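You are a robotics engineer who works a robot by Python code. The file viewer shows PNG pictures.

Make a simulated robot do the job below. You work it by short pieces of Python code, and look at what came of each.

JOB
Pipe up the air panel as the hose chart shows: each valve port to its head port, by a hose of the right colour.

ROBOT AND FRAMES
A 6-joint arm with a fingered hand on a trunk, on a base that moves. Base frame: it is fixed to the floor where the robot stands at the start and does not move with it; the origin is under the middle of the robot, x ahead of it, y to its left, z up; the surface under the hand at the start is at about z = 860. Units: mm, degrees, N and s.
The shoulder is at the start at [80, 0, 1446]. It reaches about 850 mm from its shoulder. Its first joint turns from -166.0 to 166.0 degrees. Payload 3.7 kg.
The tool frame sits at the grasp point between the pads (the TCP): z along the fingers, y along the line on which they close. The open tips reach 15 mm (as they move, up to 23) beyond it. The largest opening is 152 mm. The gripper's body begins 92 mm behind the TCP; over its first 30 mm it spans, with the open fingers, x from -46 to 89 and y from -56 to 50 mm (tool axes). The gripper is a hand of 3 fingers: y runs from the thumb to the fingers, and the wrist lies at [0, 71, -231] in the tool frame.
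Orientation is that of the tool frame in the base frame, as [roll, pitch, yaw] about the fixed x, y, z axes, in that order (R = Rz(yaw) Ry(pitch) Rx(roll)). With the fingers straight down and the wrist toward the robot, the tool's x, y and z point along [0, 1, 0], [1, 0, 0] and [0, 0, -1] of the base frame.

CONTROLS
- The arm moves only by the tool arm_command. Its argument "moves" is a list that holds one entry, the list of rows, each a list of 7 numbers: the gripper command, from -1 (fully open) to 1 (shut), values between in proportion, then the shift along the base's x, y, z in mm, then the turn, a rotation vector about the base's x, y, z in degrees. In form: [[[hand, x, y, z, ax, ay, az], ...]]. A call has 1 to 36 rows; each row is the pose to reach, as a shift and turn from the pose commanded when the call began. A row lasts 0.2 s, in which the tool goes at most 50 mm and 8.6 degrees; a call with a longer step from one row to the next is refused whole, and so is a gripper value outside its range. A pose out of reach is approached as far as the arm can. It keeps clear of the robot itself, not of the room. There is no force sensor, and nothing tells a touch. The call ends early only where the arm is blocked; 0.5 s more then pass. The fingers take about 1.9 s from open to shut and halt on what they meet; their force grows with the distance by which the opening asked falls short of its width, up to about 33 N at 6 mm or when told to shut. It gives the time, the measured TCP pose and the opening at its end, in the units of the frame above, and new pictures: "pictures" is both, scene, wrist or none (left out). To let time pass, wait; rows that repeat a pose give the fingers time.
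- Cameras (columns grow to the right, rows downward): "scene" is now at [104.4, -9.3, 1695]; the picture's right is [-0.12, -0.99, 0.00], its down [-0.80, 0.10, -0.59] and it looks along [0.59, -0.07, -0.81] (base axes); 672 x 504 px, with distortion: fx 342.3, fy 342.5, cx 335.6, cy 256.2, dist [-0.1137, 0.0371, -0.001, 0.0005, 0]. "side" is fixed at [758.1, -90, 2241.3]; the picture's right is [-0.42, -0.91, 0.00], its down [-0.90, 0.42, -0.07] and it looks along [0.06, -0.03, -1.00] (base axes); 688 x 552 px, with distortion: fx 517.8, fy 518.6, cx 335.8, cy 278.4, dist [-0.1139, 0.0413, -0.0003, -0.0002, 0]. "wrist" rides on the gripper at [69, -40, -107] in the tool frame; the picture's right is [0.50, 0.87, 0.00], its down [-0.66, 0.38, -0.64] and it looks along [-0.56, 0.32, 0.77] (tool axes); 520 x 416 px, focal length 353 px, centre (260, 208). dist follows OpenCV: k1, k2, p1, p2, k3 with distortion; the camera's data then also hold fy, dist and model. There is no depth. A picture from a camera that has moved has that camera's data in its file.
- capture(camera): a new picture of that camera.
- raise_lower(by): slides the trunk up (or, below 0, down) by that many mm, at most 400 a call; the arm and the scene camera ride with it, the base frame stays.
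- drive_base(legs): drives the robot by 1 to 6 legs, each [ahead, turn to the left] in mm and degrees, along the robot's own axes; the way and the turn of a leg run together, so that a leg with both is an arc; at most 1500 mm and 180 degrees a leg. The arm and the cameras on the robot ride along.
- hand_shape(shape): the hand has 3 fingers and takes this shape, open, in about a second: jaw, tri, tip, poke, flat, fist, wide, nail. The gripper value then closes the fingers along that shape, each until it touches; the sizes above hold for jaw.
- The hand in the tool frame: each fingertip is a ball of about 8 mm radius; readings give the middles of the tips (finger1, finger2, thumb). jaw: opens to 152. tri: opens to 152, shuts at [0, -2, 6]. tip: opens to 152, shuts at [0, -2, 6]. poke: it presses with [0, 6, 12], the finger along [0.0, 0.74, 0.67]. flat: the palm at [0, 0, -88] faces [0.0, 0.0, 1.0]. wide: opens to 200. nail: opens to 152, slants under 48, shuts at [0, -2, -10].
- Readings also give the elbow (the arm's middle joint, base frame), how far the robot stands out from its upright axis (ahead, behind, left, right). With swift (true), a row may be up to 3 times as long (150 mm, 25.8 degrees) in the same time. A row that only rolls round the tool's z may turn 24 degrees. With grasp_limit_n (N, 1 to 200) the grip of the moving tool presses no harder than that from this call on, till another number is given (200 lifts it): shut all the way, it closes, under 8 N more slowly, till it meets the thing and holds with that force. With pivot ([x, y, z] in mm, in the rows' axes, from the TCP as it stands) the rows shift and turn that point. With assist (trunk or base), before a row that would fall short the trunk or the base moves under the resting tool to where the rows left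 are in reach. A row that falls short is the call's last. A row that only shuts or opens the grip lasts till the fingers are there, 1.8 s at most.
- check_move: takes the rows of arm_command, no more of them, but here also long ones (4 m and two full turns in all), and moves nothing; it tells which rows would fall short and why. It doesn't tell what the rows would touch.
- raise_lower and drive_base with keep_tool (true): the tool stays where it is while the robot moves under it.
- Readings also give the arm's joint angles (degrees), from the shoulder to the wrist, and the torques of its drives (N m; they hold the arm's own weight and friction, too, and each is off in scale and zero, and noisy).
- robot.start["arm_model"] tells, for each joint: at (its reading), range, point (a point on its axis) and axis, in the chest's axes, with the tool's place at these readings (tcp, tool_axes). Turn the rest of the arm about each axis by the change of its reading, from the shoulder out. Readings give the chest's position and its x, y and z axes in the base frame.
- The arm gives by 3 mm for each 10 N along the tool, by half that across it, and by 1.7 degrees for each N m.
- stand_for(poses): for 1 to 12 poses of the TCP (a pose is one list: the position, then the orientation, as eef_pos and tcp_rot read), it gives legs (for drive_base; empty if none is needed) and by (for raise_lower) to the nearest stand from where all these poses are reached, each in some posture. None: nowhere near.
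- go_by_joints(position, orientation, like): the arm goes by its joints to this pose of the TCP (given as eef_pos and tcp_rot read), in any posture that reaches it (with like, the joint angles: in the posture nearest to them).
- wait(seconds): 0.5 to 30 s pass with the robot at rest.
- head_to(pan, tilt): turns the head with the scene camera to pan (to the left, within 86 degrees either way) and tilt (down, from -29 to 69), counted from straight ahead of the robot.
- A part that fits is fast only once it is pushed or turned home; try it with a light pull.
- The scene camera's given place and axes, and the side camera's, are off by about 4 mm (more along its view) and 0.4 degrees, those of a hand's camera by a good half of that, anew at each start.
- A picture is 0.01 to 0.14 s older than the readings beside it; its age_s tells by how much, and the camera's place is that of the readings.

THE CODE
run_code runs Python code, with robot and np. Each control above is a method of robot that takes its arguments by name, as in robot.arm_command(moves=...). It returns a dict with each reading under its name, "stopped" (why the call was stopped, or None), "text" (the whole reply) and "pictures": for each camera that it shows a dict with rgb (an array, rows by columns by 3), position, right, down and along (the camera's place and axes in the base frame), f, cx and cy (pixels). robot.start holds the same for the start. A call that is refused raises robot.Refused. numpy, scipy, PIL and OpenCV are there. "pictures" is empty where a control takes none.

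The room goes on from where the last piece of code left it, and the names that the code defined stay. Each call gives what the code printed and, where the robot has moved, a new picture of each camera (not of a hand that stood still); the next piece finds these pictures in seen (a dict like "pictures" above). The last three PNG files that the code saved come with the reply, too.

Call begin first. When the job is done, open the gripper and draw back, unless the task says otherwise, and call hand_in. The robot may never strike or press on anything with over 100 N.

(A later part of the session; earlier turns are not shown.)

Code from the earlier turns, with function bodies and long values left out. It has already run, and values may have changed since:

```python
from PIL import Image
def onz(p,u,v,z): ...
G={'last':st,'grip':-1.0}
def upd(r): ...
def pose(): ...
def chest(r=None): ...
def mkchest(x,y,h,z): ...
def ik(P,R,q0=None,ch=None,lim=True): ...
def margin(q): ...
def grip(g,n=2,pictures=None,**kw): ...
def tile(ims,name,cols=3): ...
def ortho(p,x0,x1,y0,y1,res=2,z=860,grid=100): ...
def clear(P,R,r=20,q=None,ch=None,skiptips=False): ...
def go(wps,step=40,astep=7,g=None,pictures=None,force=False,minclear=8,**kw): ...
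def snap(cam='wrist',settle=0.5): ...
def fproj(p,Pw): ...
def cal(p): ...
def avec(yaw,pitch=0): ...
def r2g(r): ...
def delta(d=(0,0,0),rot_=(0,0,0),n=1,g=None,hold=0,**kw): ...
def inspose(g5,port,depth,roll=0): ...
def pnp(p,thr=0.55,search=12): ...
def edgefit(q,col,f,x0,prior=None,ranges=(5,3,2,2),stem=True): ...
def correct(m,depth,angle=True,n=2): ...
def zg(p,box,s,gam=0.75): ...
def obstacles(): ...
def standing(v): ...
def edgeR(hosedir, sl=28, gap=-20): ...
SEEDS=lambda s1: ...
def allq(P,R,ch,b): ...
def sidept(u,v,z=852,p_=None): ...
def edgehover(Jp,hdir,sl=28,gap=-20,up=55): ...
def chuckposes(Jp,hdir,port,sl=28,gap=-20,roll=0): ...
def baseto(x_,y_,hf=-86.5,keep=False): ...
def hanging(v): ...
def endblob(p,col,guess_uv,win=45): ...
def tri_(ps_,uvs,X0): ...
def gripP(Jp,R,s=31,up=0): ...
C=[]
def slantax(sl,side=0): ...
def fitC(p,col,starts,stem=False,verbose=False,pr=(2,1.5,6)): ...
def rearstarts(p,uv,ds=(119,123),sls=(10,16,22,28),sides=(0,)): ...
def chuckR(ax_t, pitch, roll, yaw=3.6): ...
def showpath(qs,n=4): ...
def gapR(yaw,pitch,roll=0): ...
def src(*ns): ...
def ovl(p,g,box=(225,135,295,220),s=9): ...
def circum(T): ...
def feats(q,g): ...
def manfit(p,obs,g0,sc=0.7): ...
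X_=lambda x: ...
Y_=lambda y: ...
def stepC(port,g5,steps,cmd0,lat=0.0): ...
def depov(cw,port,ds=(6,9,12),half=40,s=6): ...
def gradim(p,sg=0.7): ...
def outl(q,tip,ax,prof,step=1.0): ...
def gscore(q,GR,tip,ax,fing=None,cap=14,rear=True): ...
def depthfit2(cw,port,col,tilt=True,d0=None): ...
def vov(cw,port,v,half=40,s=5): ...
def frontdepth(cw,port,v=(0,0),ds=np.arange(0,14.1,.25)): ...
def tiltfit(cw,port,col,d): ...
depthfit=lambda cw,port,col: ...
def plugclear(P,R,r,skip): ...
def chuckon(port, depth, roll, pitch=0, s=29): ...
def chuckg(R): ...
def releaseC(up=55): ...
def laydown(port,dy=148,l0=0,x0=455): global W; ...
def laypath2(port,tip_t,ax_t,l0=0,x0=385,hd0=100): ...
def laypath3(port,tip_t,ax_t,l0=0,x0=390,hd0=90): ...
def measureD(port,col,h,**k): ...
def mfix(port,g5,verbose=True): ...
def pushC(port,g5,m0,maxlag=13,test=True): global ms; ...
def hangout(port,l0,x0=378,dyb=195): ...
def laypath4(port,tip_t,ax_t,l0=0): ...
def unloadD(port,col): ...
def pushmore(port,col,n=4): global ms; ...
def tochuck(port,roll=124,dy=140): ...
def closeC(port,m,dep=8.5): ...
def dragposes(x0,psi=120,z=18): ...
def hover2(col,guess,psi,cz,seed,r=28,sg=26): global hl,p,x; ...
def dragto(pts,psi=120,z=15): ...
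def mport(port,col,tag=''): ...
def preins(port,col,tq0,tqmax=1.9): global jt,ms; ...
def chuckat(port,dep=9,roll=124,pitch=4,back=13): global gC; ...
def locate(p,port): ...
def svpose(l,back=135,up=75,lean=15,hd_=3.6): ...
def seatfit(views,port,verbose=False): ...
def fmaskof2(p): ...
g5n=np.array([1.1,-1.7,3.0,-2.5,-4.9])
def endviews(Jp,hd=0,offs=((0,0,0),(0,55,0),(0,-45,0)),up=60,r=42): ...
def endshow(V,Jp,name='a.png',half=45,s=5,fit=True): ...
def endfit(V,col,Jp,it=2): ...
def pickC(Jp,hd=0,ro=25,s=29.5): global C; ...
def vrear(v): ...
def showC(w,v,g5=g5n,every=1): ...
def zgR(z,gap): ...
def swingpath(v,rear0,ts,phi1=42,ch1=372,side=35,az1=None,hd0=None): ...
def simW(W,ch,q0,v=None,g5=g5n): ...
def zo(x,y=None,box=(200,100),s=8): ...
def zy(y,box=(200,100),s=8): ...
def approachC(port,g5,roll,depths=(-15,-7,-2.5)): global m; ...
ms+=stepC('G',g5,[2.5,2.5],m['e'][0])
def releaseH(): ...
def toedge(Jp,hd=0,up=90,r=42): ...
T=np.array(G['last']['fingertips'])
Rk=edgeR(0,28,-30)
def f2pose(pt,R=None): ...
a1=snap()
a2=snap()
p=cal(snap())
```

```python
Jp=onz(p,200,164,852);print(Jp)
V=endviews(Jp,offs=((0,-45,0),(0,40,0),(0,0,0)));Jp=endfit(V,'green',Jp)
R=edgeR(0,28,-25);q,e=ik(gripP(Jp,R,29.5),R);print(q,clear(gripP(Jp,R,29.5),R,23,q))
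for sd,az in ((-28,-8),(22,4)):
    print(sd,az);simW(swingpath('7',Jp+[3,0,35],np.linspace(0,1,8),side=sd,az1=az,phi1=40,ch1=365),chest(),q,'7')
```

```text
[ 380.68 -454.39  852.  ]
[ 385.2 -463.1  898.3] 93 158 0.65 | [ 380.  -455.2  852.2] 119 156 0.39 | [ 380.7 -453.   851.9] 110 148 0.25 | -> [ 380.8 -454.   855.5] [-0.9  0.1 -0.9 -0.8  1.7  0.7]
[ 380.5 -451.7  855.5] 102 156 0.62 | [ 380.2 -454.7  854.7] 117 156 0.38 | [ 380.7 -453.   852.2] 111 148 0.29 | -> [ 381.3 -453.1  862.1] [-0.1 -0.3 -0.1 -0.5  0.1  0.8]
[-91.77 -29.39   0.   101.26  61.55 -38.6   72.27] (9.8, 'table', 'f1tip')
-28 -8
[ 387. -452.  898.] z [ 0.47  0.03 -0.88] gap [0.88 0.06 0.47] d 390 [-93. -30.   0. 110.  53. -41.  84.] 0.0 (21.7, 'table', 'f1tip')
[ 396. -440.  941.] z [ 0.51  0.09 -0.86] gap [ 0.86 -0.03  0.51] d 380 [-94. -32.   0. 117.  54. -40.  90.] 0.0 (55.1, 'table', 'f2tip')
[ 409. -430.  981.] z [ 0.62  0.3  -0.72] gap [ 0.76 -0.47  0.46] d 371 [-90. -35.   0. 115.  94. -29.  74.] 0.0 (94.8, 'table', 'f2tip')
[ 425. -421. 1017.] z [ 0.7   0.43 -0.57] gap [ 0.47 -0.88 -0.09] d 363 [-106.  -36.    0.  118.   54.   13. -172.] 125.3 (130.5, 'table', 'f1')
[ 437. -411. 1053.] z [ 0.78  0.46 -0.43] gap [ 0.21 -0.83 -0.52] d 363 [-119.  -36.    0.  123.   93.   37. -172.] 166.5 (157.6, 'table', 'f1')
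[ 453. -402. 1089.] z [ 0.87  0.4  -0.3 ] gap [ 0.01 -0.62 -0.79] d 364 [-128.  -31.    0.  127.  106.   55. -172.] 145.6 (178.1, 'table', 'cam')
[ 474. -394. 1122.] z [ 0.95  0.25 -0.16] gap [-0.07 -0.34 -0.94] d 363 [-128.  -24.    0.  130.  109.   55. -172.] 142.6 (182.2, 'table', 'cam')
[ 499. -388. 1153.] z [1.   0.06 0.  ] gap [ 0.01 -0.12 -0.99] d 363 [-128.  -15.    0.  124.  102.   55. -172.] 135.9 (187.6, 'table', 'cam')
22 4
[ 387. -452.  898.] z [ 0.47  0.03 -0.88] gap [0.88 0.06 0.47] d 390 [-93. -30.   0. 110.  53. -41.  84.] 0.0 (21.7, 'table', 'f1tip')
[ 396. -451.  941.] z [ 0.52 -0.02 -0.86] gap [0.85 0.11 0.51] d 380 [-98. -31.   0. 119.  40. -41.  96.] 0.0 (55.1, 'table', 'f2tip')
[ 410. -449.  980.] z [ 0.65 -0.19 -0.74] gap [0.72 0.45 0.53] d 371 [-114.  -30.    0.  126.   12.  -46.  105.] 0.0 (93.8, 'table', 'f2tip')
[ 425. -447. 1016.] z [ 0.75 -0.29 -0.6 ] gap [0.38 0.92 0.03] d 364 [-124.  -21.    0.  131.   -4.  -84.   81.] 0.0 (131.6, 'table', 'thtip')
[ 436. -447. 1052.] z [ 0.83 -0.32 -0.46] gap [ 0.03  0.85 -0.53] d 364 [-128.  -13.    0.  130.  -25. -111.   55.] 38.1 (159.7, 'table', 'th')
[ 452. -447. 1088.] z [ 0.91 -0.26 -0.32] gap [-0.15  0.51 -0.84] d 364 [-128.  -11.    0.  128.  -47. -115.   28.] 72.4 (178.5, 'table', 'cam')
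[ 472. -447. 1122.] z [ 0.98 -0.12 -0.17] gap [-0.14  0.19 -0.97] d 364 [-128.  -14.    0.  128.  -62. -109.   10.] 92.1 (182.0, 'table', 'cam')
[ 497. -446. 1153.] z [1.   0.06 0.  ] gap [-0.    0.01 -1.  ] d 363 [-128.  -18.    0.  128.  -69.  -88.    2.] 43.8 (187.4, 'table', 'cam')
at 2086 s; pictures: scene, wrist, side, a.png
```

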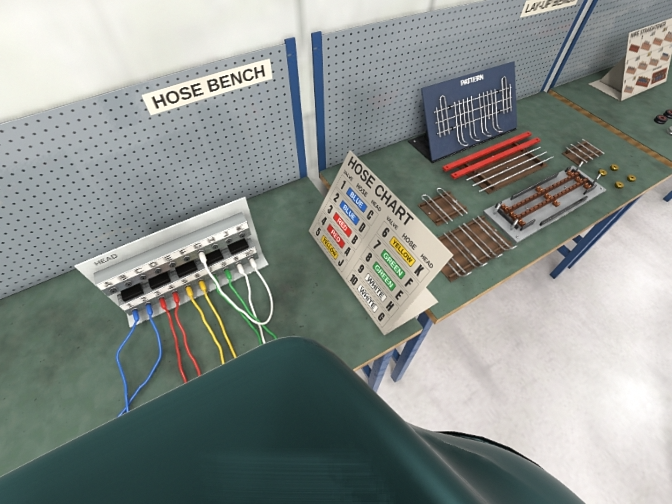

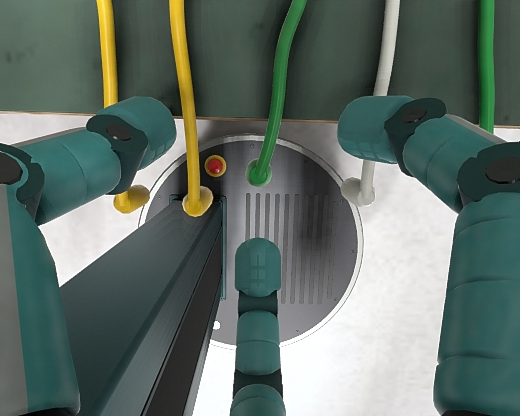

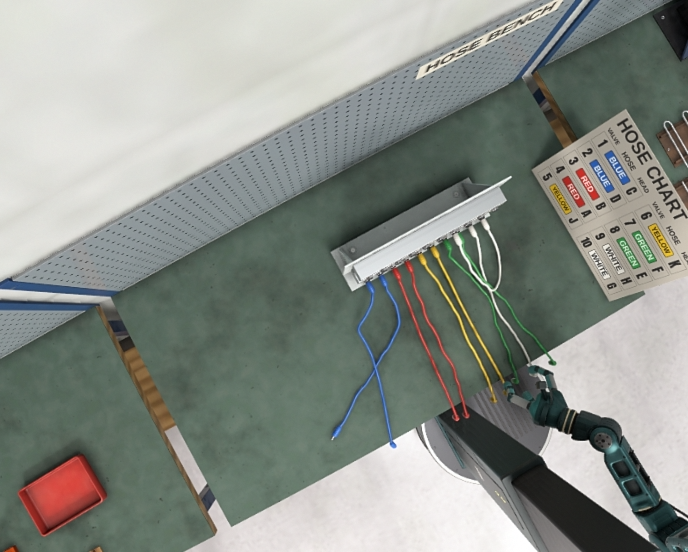

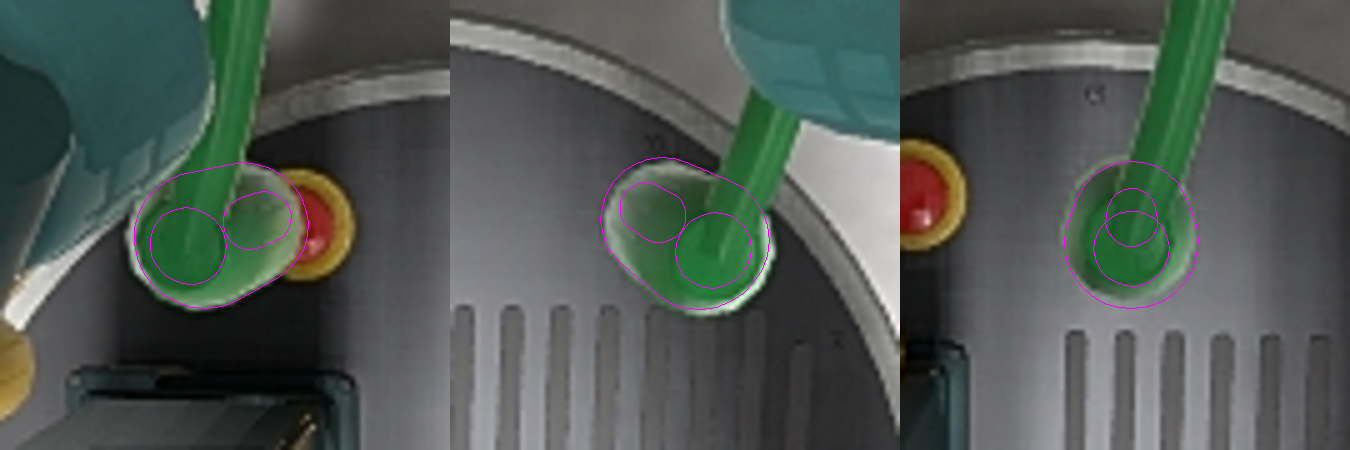

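```python
def endfit(V,col,Jp,it=4):
    Jp=np.array(Jp,float)
    for i in range(it):
        uvs=[]
        for v in V:
            v['held']=False
            x_,inf=edgefit(v,col,lambda x:hanging([x[0],x[1],Jp[2]]),Jp[:2],stem=False,ranges=(6,4,2) if i==0 else (3,2,2))
            uvs.append(fproj(v,np.r_[x_,Jp[2]-14][None])[0])
        X,res=tri_(V,uvs,Jp-[0,0,14]);Jp=X+[0,0,14];print('->',Jp.round(1),res.round(1))
    endshow(V,Jp);return Jp
Jp=endfit(V,'green',Jp+[0,0,2])
for by in (-340,-320):
    W=swingpath('7',Jp+[3,0,35],np.linspace(0,1,8),side=25,az1=4,phi1=40,ch1=365);print(by);simW(W[2:],mkchest(133,by,-86,1472),[-80,-30,0,126,20,-70,70],'7')
```

```text
-> [ 381.6 -452.9  864.4] [-0.2 -0.5 -0.1 -1.2  0.3  1.7]
-> [ 381.6 -452.9  864.3] [-0.2 -0.5 -0.2 -1.2  0.4  1.8]
-> [ 381.6 -452.9  864.3] [-0.2 -0.5 -0.2 -1.2  0.4  1.7]
-> [ 381.6 -452.9  864.3] [-0.2 -0.5 -0.2 -1.2  0.4  1.7]
-340
[ 410. -449.  982.] z [ 0.65 -0.22 -0.73] gap [0.72 0.49 0.49] d 371 [-62. -29.   0. 126.  43. -75.  52.] 0.0 (95.7, 'table', 'f2tip')
[ 425. -447. 1017.] z [ 0.74 -0.34 -0.58] gap [ 0.39  0.92 -0.03] d 364 [-86. -26.   0. 134.   9. -85.  45.] 0.0 (132.4, 'table', 'thtip')
[ 436. -447. 1053.] z [ 0.82 -0.37 -0.45] gap [ 0.09  0.85 -0.53] d 364 [-103.  -22.    0.  136.  -19.  -98.   33.] 0.0 (159.7, 'table', 'th')
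[ 452. -447. 1088.] z [ 0.9  -0.3  -0.31] gap [-0.1   0.55 -0.83] d 364 [-111.  -22.    0.  136.  -39.  -99.   13.] 0.0 (178.1, 'table', 'cam')
[ 472. -447. 1122.] z [ 0.98 -0.15 -0.17] gap [-0.13  0.22 -0.97] d 364 [-109.  -25.    0.  136.  -51.  -83.   -2.] 0.0 (182.0, 'table', 'cam')
[ 497. -446. 1153.] z [1.   0.06 0.  ] gap [-0.    0.01 -1.  ] d 363 [-95. -27.   0. 134. -51. -54. -14.] 0.0 (187.4, 'table', 'cam')
-320
[ 410. -449.  982.] z [ 0.65 -0.22 -0.73] gap [0.72 0.49 0.49] d 371 [-54. -28.   0. 125.  45. -81.  47.] 0.0 (95.7, 'table', 'f2tip')
[ 425. -447. 1017.] z [ 0.74 -0.34 -0.58] gap [ 0.39  0.92 -0.03] d 364 [-78. -26.   0. 134.  12. -87.  37.] 0.0 (132.4, 'table', 'thtip')
[ 436. -447. 1053.] z [ 0.82 -0.37 -0.45] gap [ 0.09  0.85 -0.53] d 364 [-96. -23.   0. 137. -16. -95.  26.] 0.0 (159.7, 'table', 'th')
[ 452. -447. 1088.] z [ 0.9  -0.3  -0.31] gap [-0.1   0.55 -0.83] d 364 [-104.  -23.    0.  137.  -36.  -95.    9.] 0.0 (178.1, 'table', 'cam')
[ 472. -447. 1122.] z [ 0.98 -0.15 -0.17] gap [-0.13  0.22 -0.97] d 364 [-101.  -26.    0.  136.  -47.  -78.   -7.] 0.0 (182.0, 'table', 'cam')
[ 497. -446. 1153.] z [1.   0.06 0.  ] gap [-0.    0.01 -1.  ] d 363 [-87. -28.   0. 134. -44. -48. -20.] 0.0 (187.4, 'table', 'cam')
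at 2086 s; pictures: a.png
```

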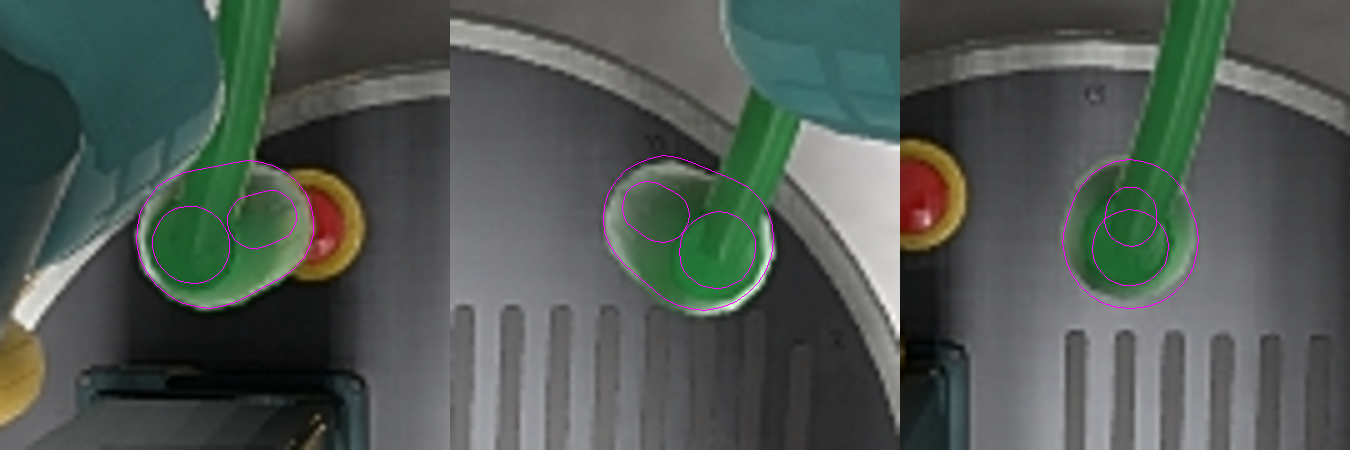

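```python
pickC(Jp,hd=-6,ro=23)
```

```text
5 [[11.7, 6.8, 6.8], [-11.3, 5.8, 6.9], [0.7, -12.1, 7.3]] 6.1
10 [[11.3, 6.8, 7.0], [-11.3, 5.8, 6.9], [0.4, -12.0, 6.2]] 6.5
18 [[10.7, 6.2, 6.5], [-10.2, 5.8, 7.4], [-0.1, -11.1, 6.3]] 6.6
at 2093 s; pictures: scene, wrist, side, a.png
```

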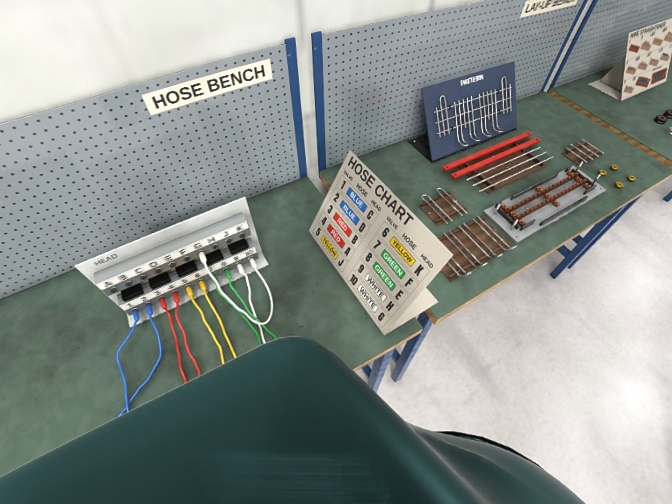

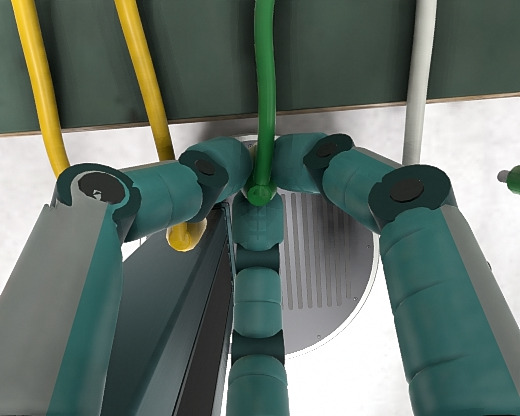

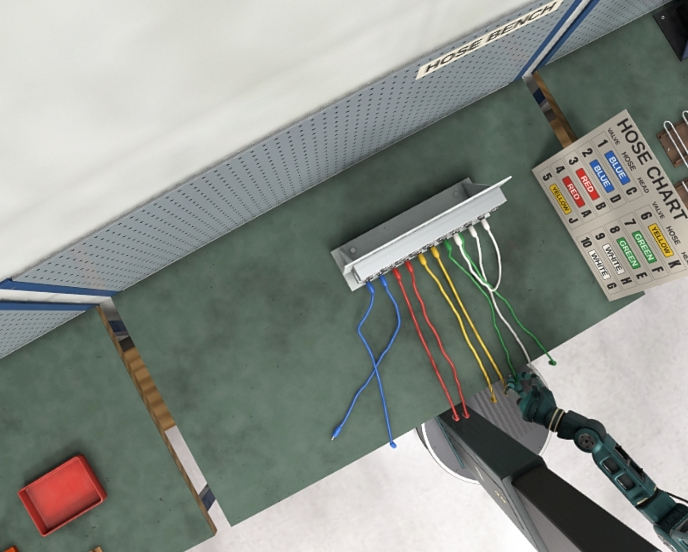

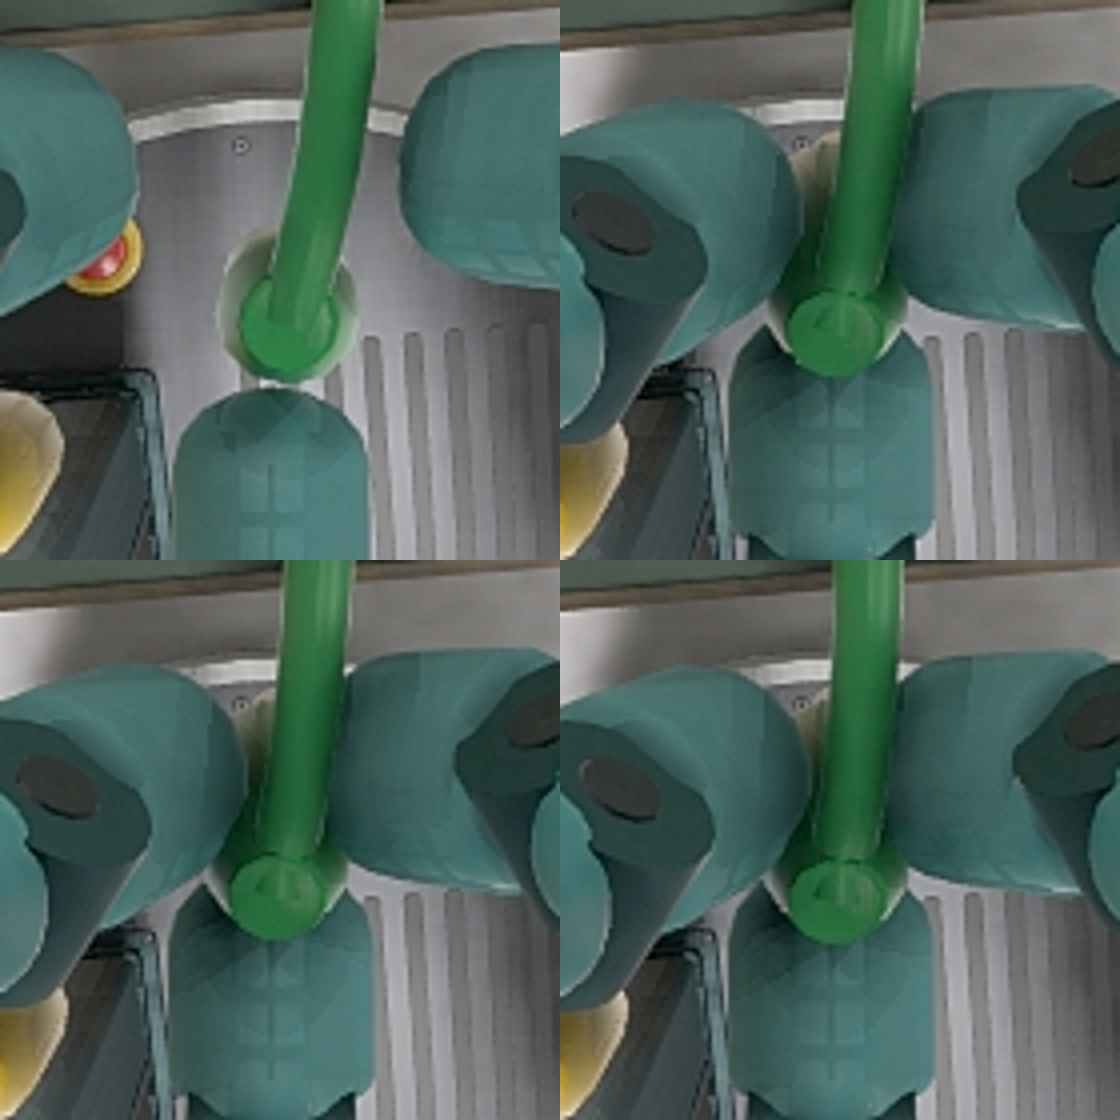

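```python
def regripC(dz,ro=21):
    global C
    grip(r2g(ro),3,grasp_limit_n=200);delta([0,0,-dz],n=2);C=[snap(settle=1.0)]
    for f_ in (5,10,18):
        grip(1,3,grasp_limit_n=f_);C.append(snap(settle=0));print(f_,C[-1]['tips'].round(1).tolist(),G['last']['grip_width'])
    tile([zg(c_,(190,110,330,250),4) for c_ in (C[0],C[-1])],'a.png',2)
regripC(3.5)
```

```text
5 [[10.7, 5.6, 6.1], [-12.8, 7.0, 5.3], [-0.7, -12.2, 6.4]] 9.8
10 [[9.6, 6.3, 5.6], [-11.4, 6.9, 4.9], [-0.7, -12.2, 6.4]] 9.8
18 [[9.6, 6.3, 5.6], [-11.9, 6.1, 4.7], [-0.5, -11.7, 5.9]] 9.5
at 2099 s; pictures: scene, wrist, side, a.png
```

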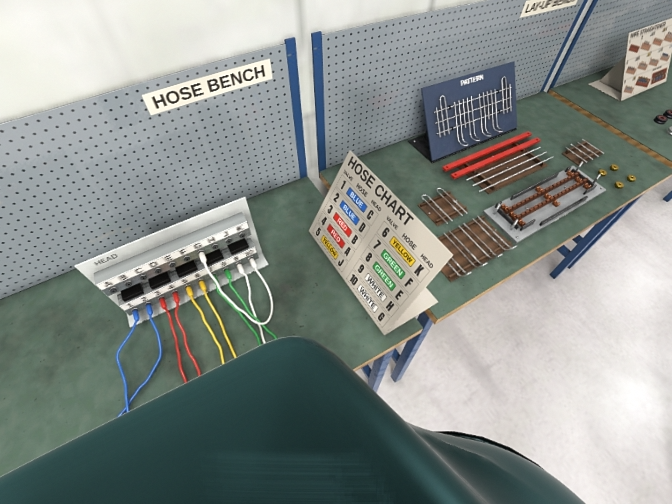

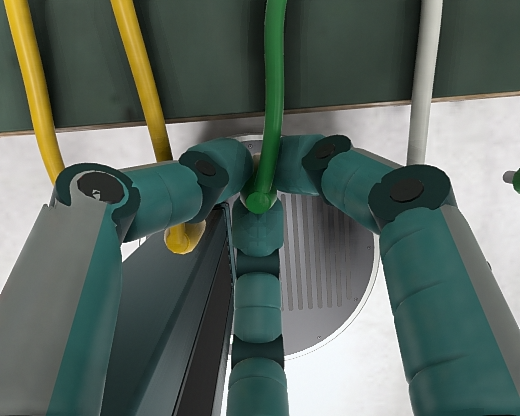

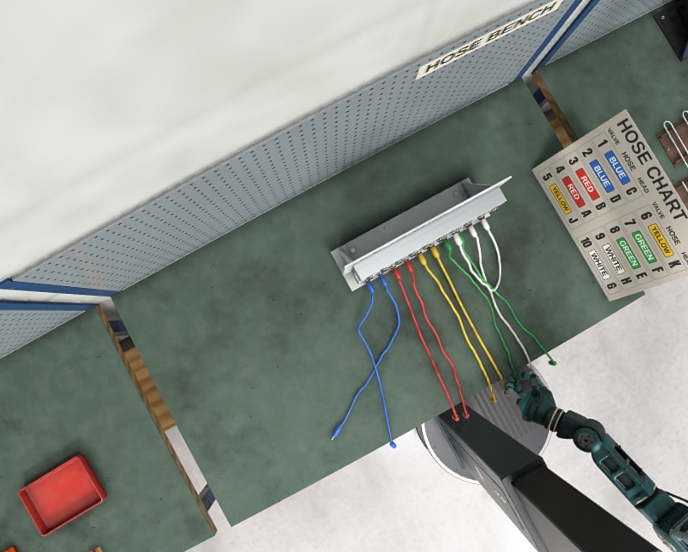

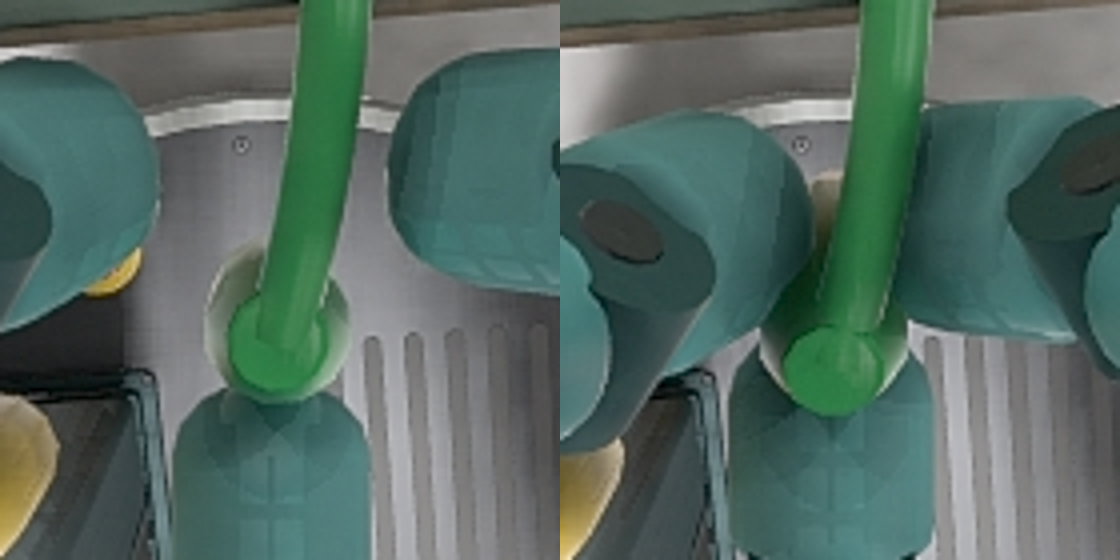

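```python
def planbase(W):
    # greedy: stay while the waypoints are reachable; otherwise shift the base along its heading
    bx,by,h=G['last']['robot x, y, heading'];cz=G['last']['chest position'][2];q=np.array(G['last']['joint angles'],float);u=avec(h)
    def run(s,q,i0):
        ch=mkchest(bx+u[0]*s,by+u[1]*s,h,cz);n=0;qs=[]
        for P,R in W[i0:]:
            q,e=ik(P,R,q,ch)
            if e>0.5 or margin(q)<4 or (q[1]<-15 and q[0]>-63) or abs(q[5])<15: break
            qs.append(q);n+=1
        return qs
    s=0;i=0;plan=[]
    while True:
        qs=run(s,q,i);assert qs,('stuck',i)
        plan.append((s,i,i+len(qs)));j=i+len(qs)
        if j==len(W): return plan
        best=None
        for k in range(max(i,j-3),j):
            for s2 in s+np.arange(-200,201,10):
                qq=qs[k-i]
                for ss in np.linspace(s,s2,4)[1:]: qq,_=ik(*W[k],qq,mkchest(bx+u[0]*ss,by+u[1]*ss,h,cz))
                r_=run(s2,qq,k)
                if r_:
                    sc=(k+len(r_))+min(min(margin(z) for z in r_),min((-60-z[0]) if z[1]<-15 else 99 for z in r_),20)/25-abs(s2-s)/1000
                    if best is None or sc>best[0]: best=(sc,k,s2,r_[0])
        assert best and int(best[0])>j-1,('no plan',j)
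        _,k,s,q=best;plan[-1]=(plan[-1][0],plan[-1][1],k+1);i=k
def runplan(W,plan,step=25,astep=5):
    s0=0
    for s,i,j in plan:
        if abs(s-s0)>1:
            r=upd(robot.drive_base(legs=[[float(s-s0),0]],keep_tool=True));assert not r['stopped'],r['stopped']
        s0=s;go(W[i:j],step=step,astep=astep,minclear=5)
def carrypath(v,port,roll=60,side=25,az1=4,ch1=362,phi1=40):
    P,R=pose();rear=P+R@[0,0,-9.]
    W=swingpath(v,rear+[3,0,35],np.linspace(0,1,13),side=side,az1=az1,phi1=phi1,ch1=ch1);W[0]=(P+[3,0,35],R)
    Pa,Ra=inspose(g5n,port,-95,roll*0.6);Pb,Rb=inspose(g5n,port,-60,roll);Pa=Pa+[0,0,60];Pe,Re=W[-1]
    Pa[1]+=0.2*(Pe[1]-Pa[1]);W+=[(np.r_[(Pe[:2]+Pa[:2])/2,1145],Re),(Pa,Ra),(Pb,Rb)]
    return W
W=carrypath('7','F',az1=-6);plan=planbase(W+[inspose(g5n,'F',20,60)]);print(plan);print([w[0].round() for w in W])
```

```text
[(0, 0, 4), (np.int64(-120), 3, 10), (np.int64(-160), 9, 17)]
[array([ 382., -453.,  888.]), array([ 389., -446.,  914.]), array([ 397., -441.,  939.]), array([ 408., -437.,  962.]), array([ 420., -432.,  985.]), array([ 431., -428., 1007.]), array([ 438., -423., 1030.]), array([ 447., -418., 1052.]), array([ 457., -414., 1074.]), array([ 468., -409., 1095.]), array([ 480., -404., 1116.]), array([ 494., -400., 1135.]), array([ 509., -396., 1154.]), array([ 592., -395., 1145.]), array([ 675., -395., 1094.]), array([ 710., -393., 1033.])]
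at 2099 s; pictures: none, as the robot has not moved
```

```python
runplan(W[:13],[(s,i,min(j,13)) for s,i,j in plan]);a1=snap();s1=snap('side',0)
go(W[13:],step=20,astep=5);p=snap()
tile([a1['rgb'],s1['rgb'][130:546,168:688]],'b.png',2)
Image.fromarray(zg(p,(200,100,320,230),8)).save('a.png');print(p['tips'],pnp(p)[1:],G['last']['robot x, y, heading'])
```

```text
[[  9.6   6.3   5.6]
 [-11.9   6.1   4.7]
 [  0.2 -11.    4.5]] (['E', 'F', 'J', 'K'], array([-1.28,  1.51,  0.8 ,  0.04,  0.02,  0.04]), 0.011444506010788624) [128.1, -298.0, -85.7]
at 2120 s; pictures: scene, wrist, side, b.png, a.png
```

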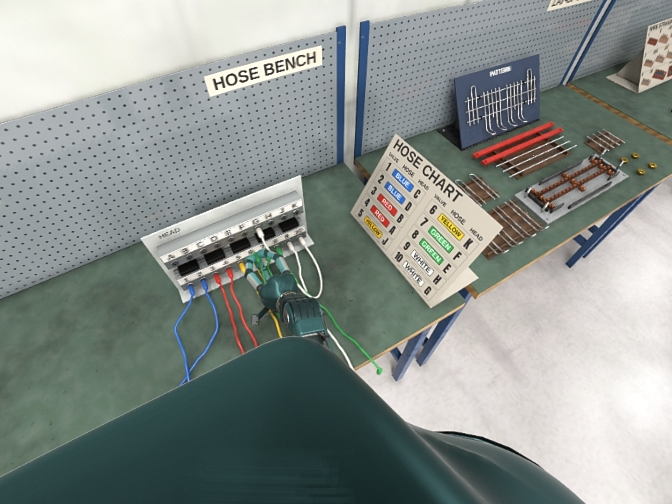

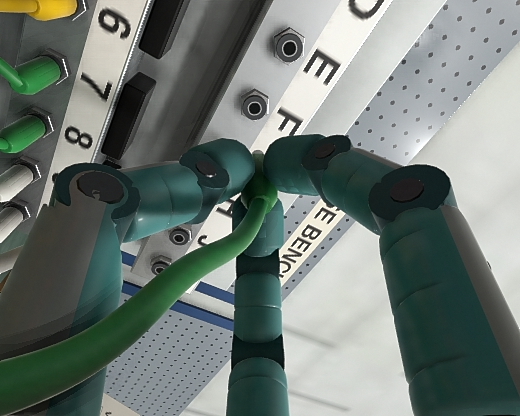

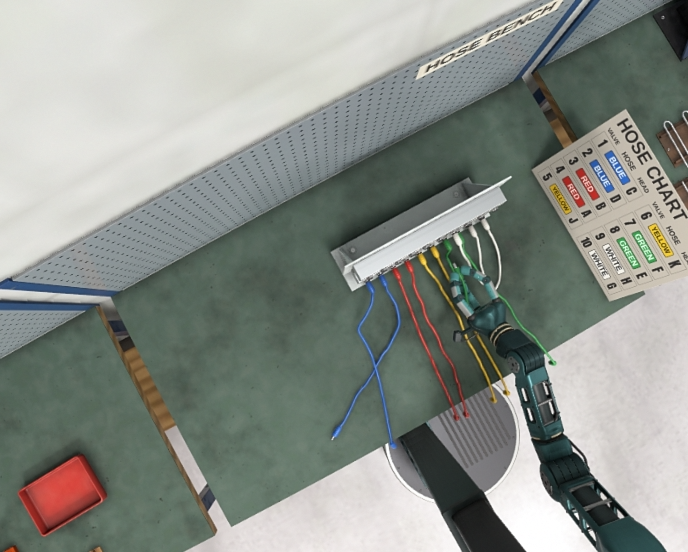

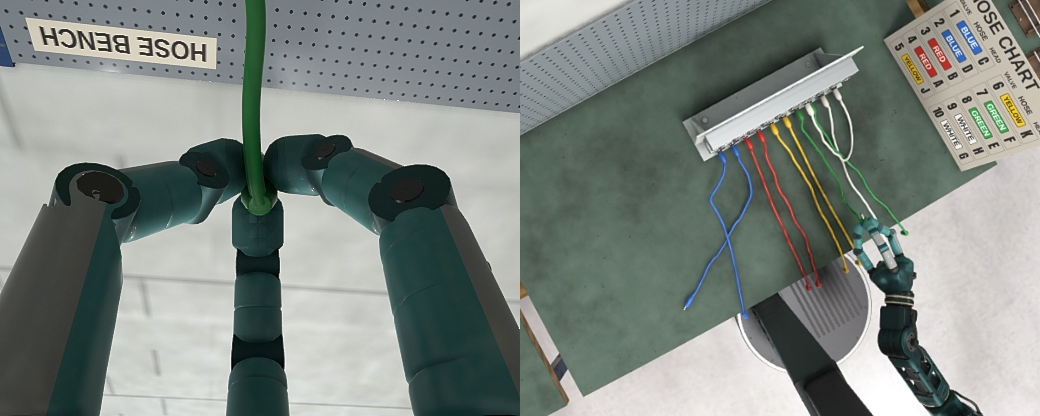

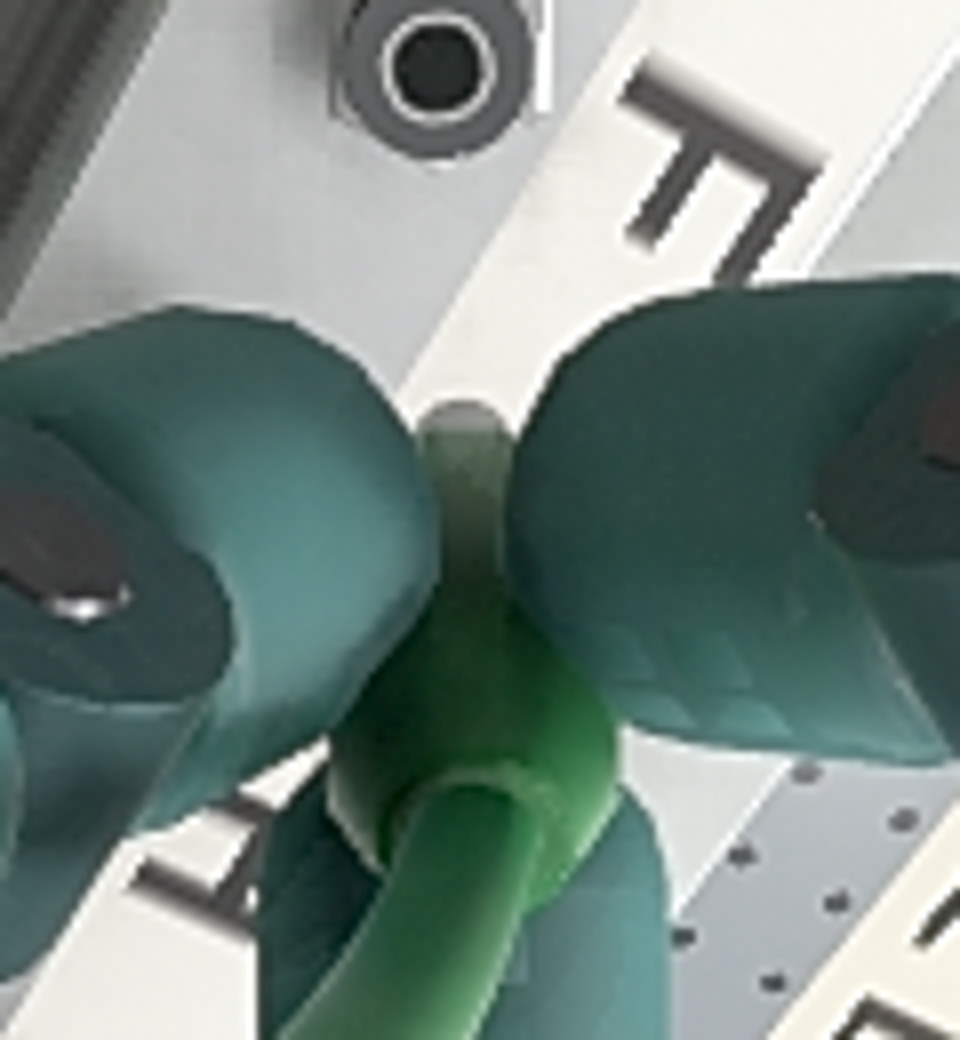

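```python
obs=dict(wl=(zo(326),.4),wr=(zo(620),.4),rt=(zy(752),.8),st=(zy(429),.5),tt=(zy(398),.3),tx=(zo(464),.4))
g5=manfit(p,obs,g5n);print(g5)
Image.fromarray(ovl(p,g5,(220,135,300,225),10)).save('b.png')
G['off']=np.array([-1.2,1.3,0.8]);m=approachC('F',g5,60)
```

```text
cc [-1.09  0.91  4.94] res [ 0.5 -0.3  0.4 -0.8  0.3  0.   0.3  0.8 -0. ] tip (array([-3.7 ,  1.28, 35.1 ]), array([-0.08,  0.03,  1.  ])) sd [0.52 0.33 1.  ] [0.4 0.5]
[-1.3   0.37  5.21 -1.75 -4.58]
d,l,u [-27.8  -0.    0.7] ang [-0.4 -0. ] ['E', 'F', 'J'] off [-1.2  1.1  1.4 -0.  -0.  -0. ] tq [-0.97, 9.79, 1.3, 4.23]
d,l,u [-14.9   0.3  -0.4] ang [-0.4  0. ] ['E', 'F', 'J'] off [-0.3  1.   1.1 -0.  -0.  -0. ] tq [-0.94, 9.83, 1.53, 3.94]
d,l,u [-8.   0.3  0.5] ang [-0.3 -0. ] ['E', 'F'] off [-1.6  0.3  1.1 -0.1 -0.  -0. ] tq [-0.5, 10.03, 1.32, 3.83]
d,l,u [-2.5 -0.3 -0.7] ang [-0.3  0. ] ['E'] off [-1.2  0.6  1.2  0.  -0.  -0. ] tq [-0.73, 10.81, 1.15, 4.42]
at 2125 s; pictures: scene, wrist, side, b.png, a.png
```

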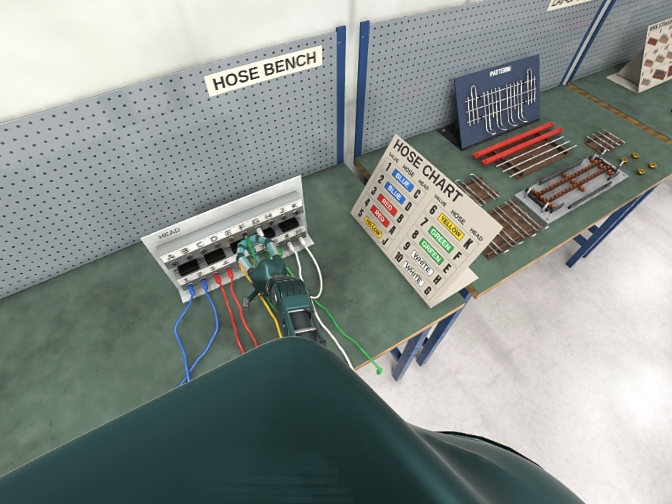

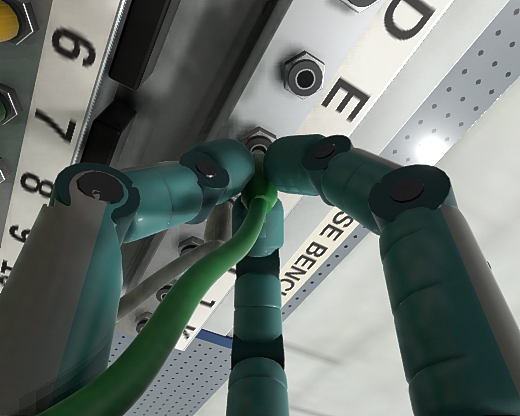

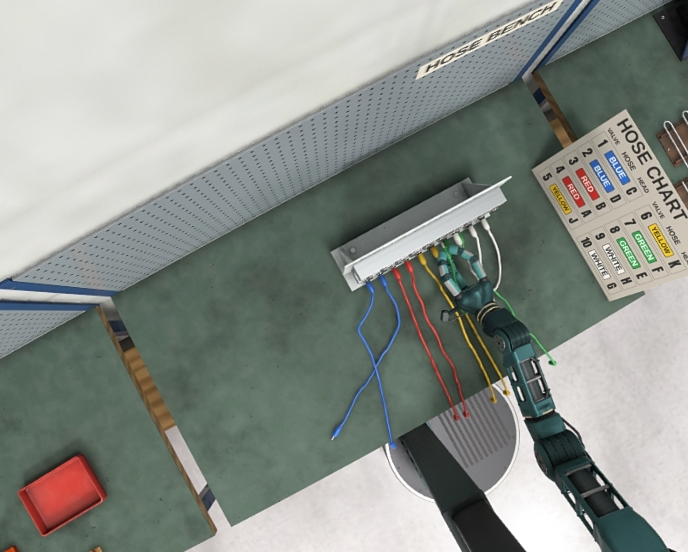

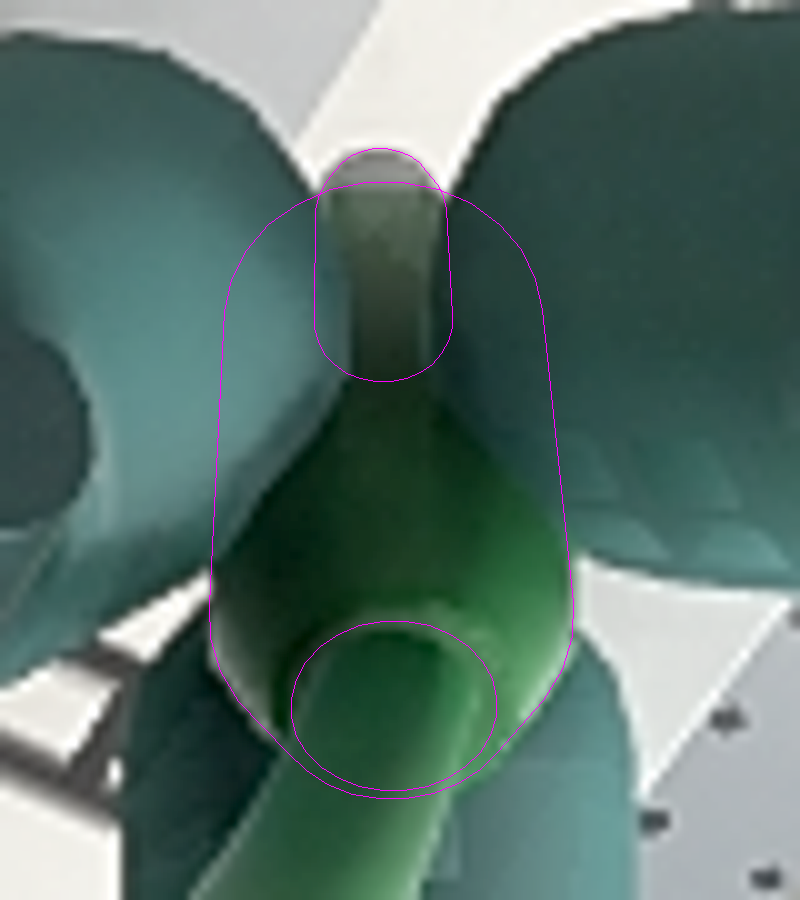

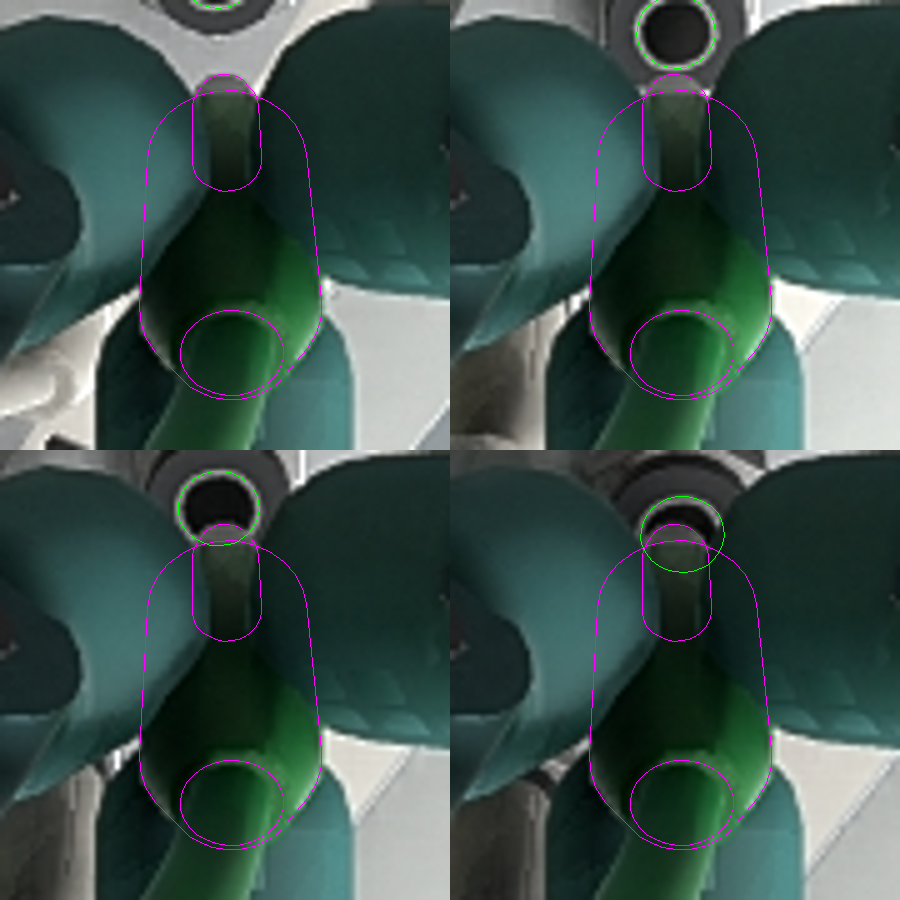

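```python
def enterC(port,g5,m0):
    global m,ms
    m=m0
    for i in range(3):
        if np.hypot(*m['e'][1:])<0.55 and i>0: break
        correct(m,-2.0,angle=False) if np.hypot(*m['e'][1:])>=0.55 else None
        m=mfix(port,g5)
    ms=[m]+stepC(port,g5,[2.5,2.5],m['e'][0]);m=ms[-1];tile([k['im'] for k in ms],'b.png',3)
    return m['cmd']-m['e'][0]<1.6 and m['e'][0]>1.2
if enterC('F',g5,m): ok=pushC('F',g5,m);print(ok)
```

```text
d,l,u [-1.1 -0.4  0.7] ang [-0.4  0.1] ['E'] off [-1.   1.1  0.3 -0.   0.   0. ] tq [-1.06, 10.87, 0.9, 3.59]
d,l,u [-2.7  0.3 -0. ] ang [-0.3  0.1] ['E'] off [-1.1  1.2  1.  -0.   0.   0. ] tq [-0.41, 10.97, 1.15, 3.86]
cmd -0.2 d,l,u [0.4 0.1 0. ] ang [-0.3  0. ] 1 tq [-0.76, 11.52, 0.69, 4.15, 0.37, 1.2, 0.24] tips [5.6 4.7 4.5]
cmd 2.3 d,l,u [ 2.   0.1 -0.3] ang [-0.3  0. ] 1 tq [-0.5, 10.67, 0.95, 4.02, 0.31, 1.22, 0.2] tips [5.6 4.7 4.5]
cmd 4.5 d,l,u [ 4.7  0.1 -0.1] ang [-0.4  0.1] 1 tq [-2.36, 10.32, 1.26, 4.01, 0.32, 0.92, 0.06] tips [5.6 4.7 4.5]
cmd 7.0 d,l,u [ 4.4  0.4 -0.6] ang [-0.4  0.1] 1 tq [-2.02, 12.54, 0.84, 4.44, 0.33, 1.26, 0.09] tips [5.6 4.7 4.5]
cmd 9.5 d,l,u [ 7.1  0.1 -0.5] ang [-0.3  0.1] 1 tq [-1.68, 13.13, 1.68, 3.76, 0.33, 1.35, 0.16] tips [5.6 4.7 4.5]
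cmd 12.0 d,l,u [ 8.   0.2 -0.6] ang [-0.3  0.1] 1 tq [-2.44, 13.68, 1.29, 4.53, 0.29, 1.26, 0.07] tips [4.9 4.7 4.5]
cmd 14.5 d,l,u [ 7.9  0.2 -0.8] ang [-0.4  0.1] 1 tq [-1.91, 15.66, 1.27, 4.18, 0.39, 1.54, 0.14] tips [4.9 4.7 4.5]
cmd 17.0 d,l,u [10.1 -0.1 -0.5] ang [-0.4  0.1] 1 tq [-2.5, 16.17, 0.96, 4.36, 0.48, 1.62, 0.11] tips [4.9 4.7 4.5]
cmd 19.5 d,l,u [10.  -0.2 -0.8] ang [-0.4  0.1] 1 tq [-2.09, 16.29, 0.9, 4.8, 0.44, 1.71, 0.16] tips [4.9 4.7 4.5]
cmd 22.0 d,l,u [11.2 -0.2 -0.7] ang [-0.3  0.1] 1 tq [-2.57, 17.25, 0.59, 4.84, 0.48, 1.73, 0.21] tips [4.9 4.7 4.5]
cmd 24.5 d,l,u [15.6 -0.3 -0.5] ang [-0.4  0. ] 1 tq [-2.62, 17.1, 1.05, 4.83, 0.54, 1.73, 0.15] tips [4.9 4.7 4.5]
cmd 26.0 d,l,u [15.8 -0.4 -0.5] ang [-0.4  0.1] 1 tq [-2.95, 18.43, 0.65, 4.69, 0.42, 1.84, 0.15] tips [4.9 4.7 4.5]
cmd 15.6 d,l,u [14.9 -0.3 -0.1] ang [-0.4  0.2] 1 tq [-2.28, 11.83, 0.89, 3.34, 0.34, 0.95, -0.01] tips [4.9 4.7 4.5]
cmd 10.1 d,l,u [14.8 -0.3  0.4] ang [-0.3  0.2] 1 tq [-1.96, 8.18, 1.03, 3.34, 0.29, 0.44, 0.01] tips [4.9 4.7 4.5]
cmd 14.6 d,l,u [13.8 -0.2 -0.3] ang [-0.4 -0.1] 1 tq [-2.12, 11.61, 1.26, 3.05, 0.39, 0.9, 0.07] tips [4.9 4.7 4.5]
front [6.75, 7.25, 6.5, 7.5, 8.0, 8.25, 9.0, 9.0, 9.75, 13.75, 13.75, 13.5, 13.25, 13.0]
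True
at 2144 s; pictures: scene, wrist, side, b.png, a.png
```

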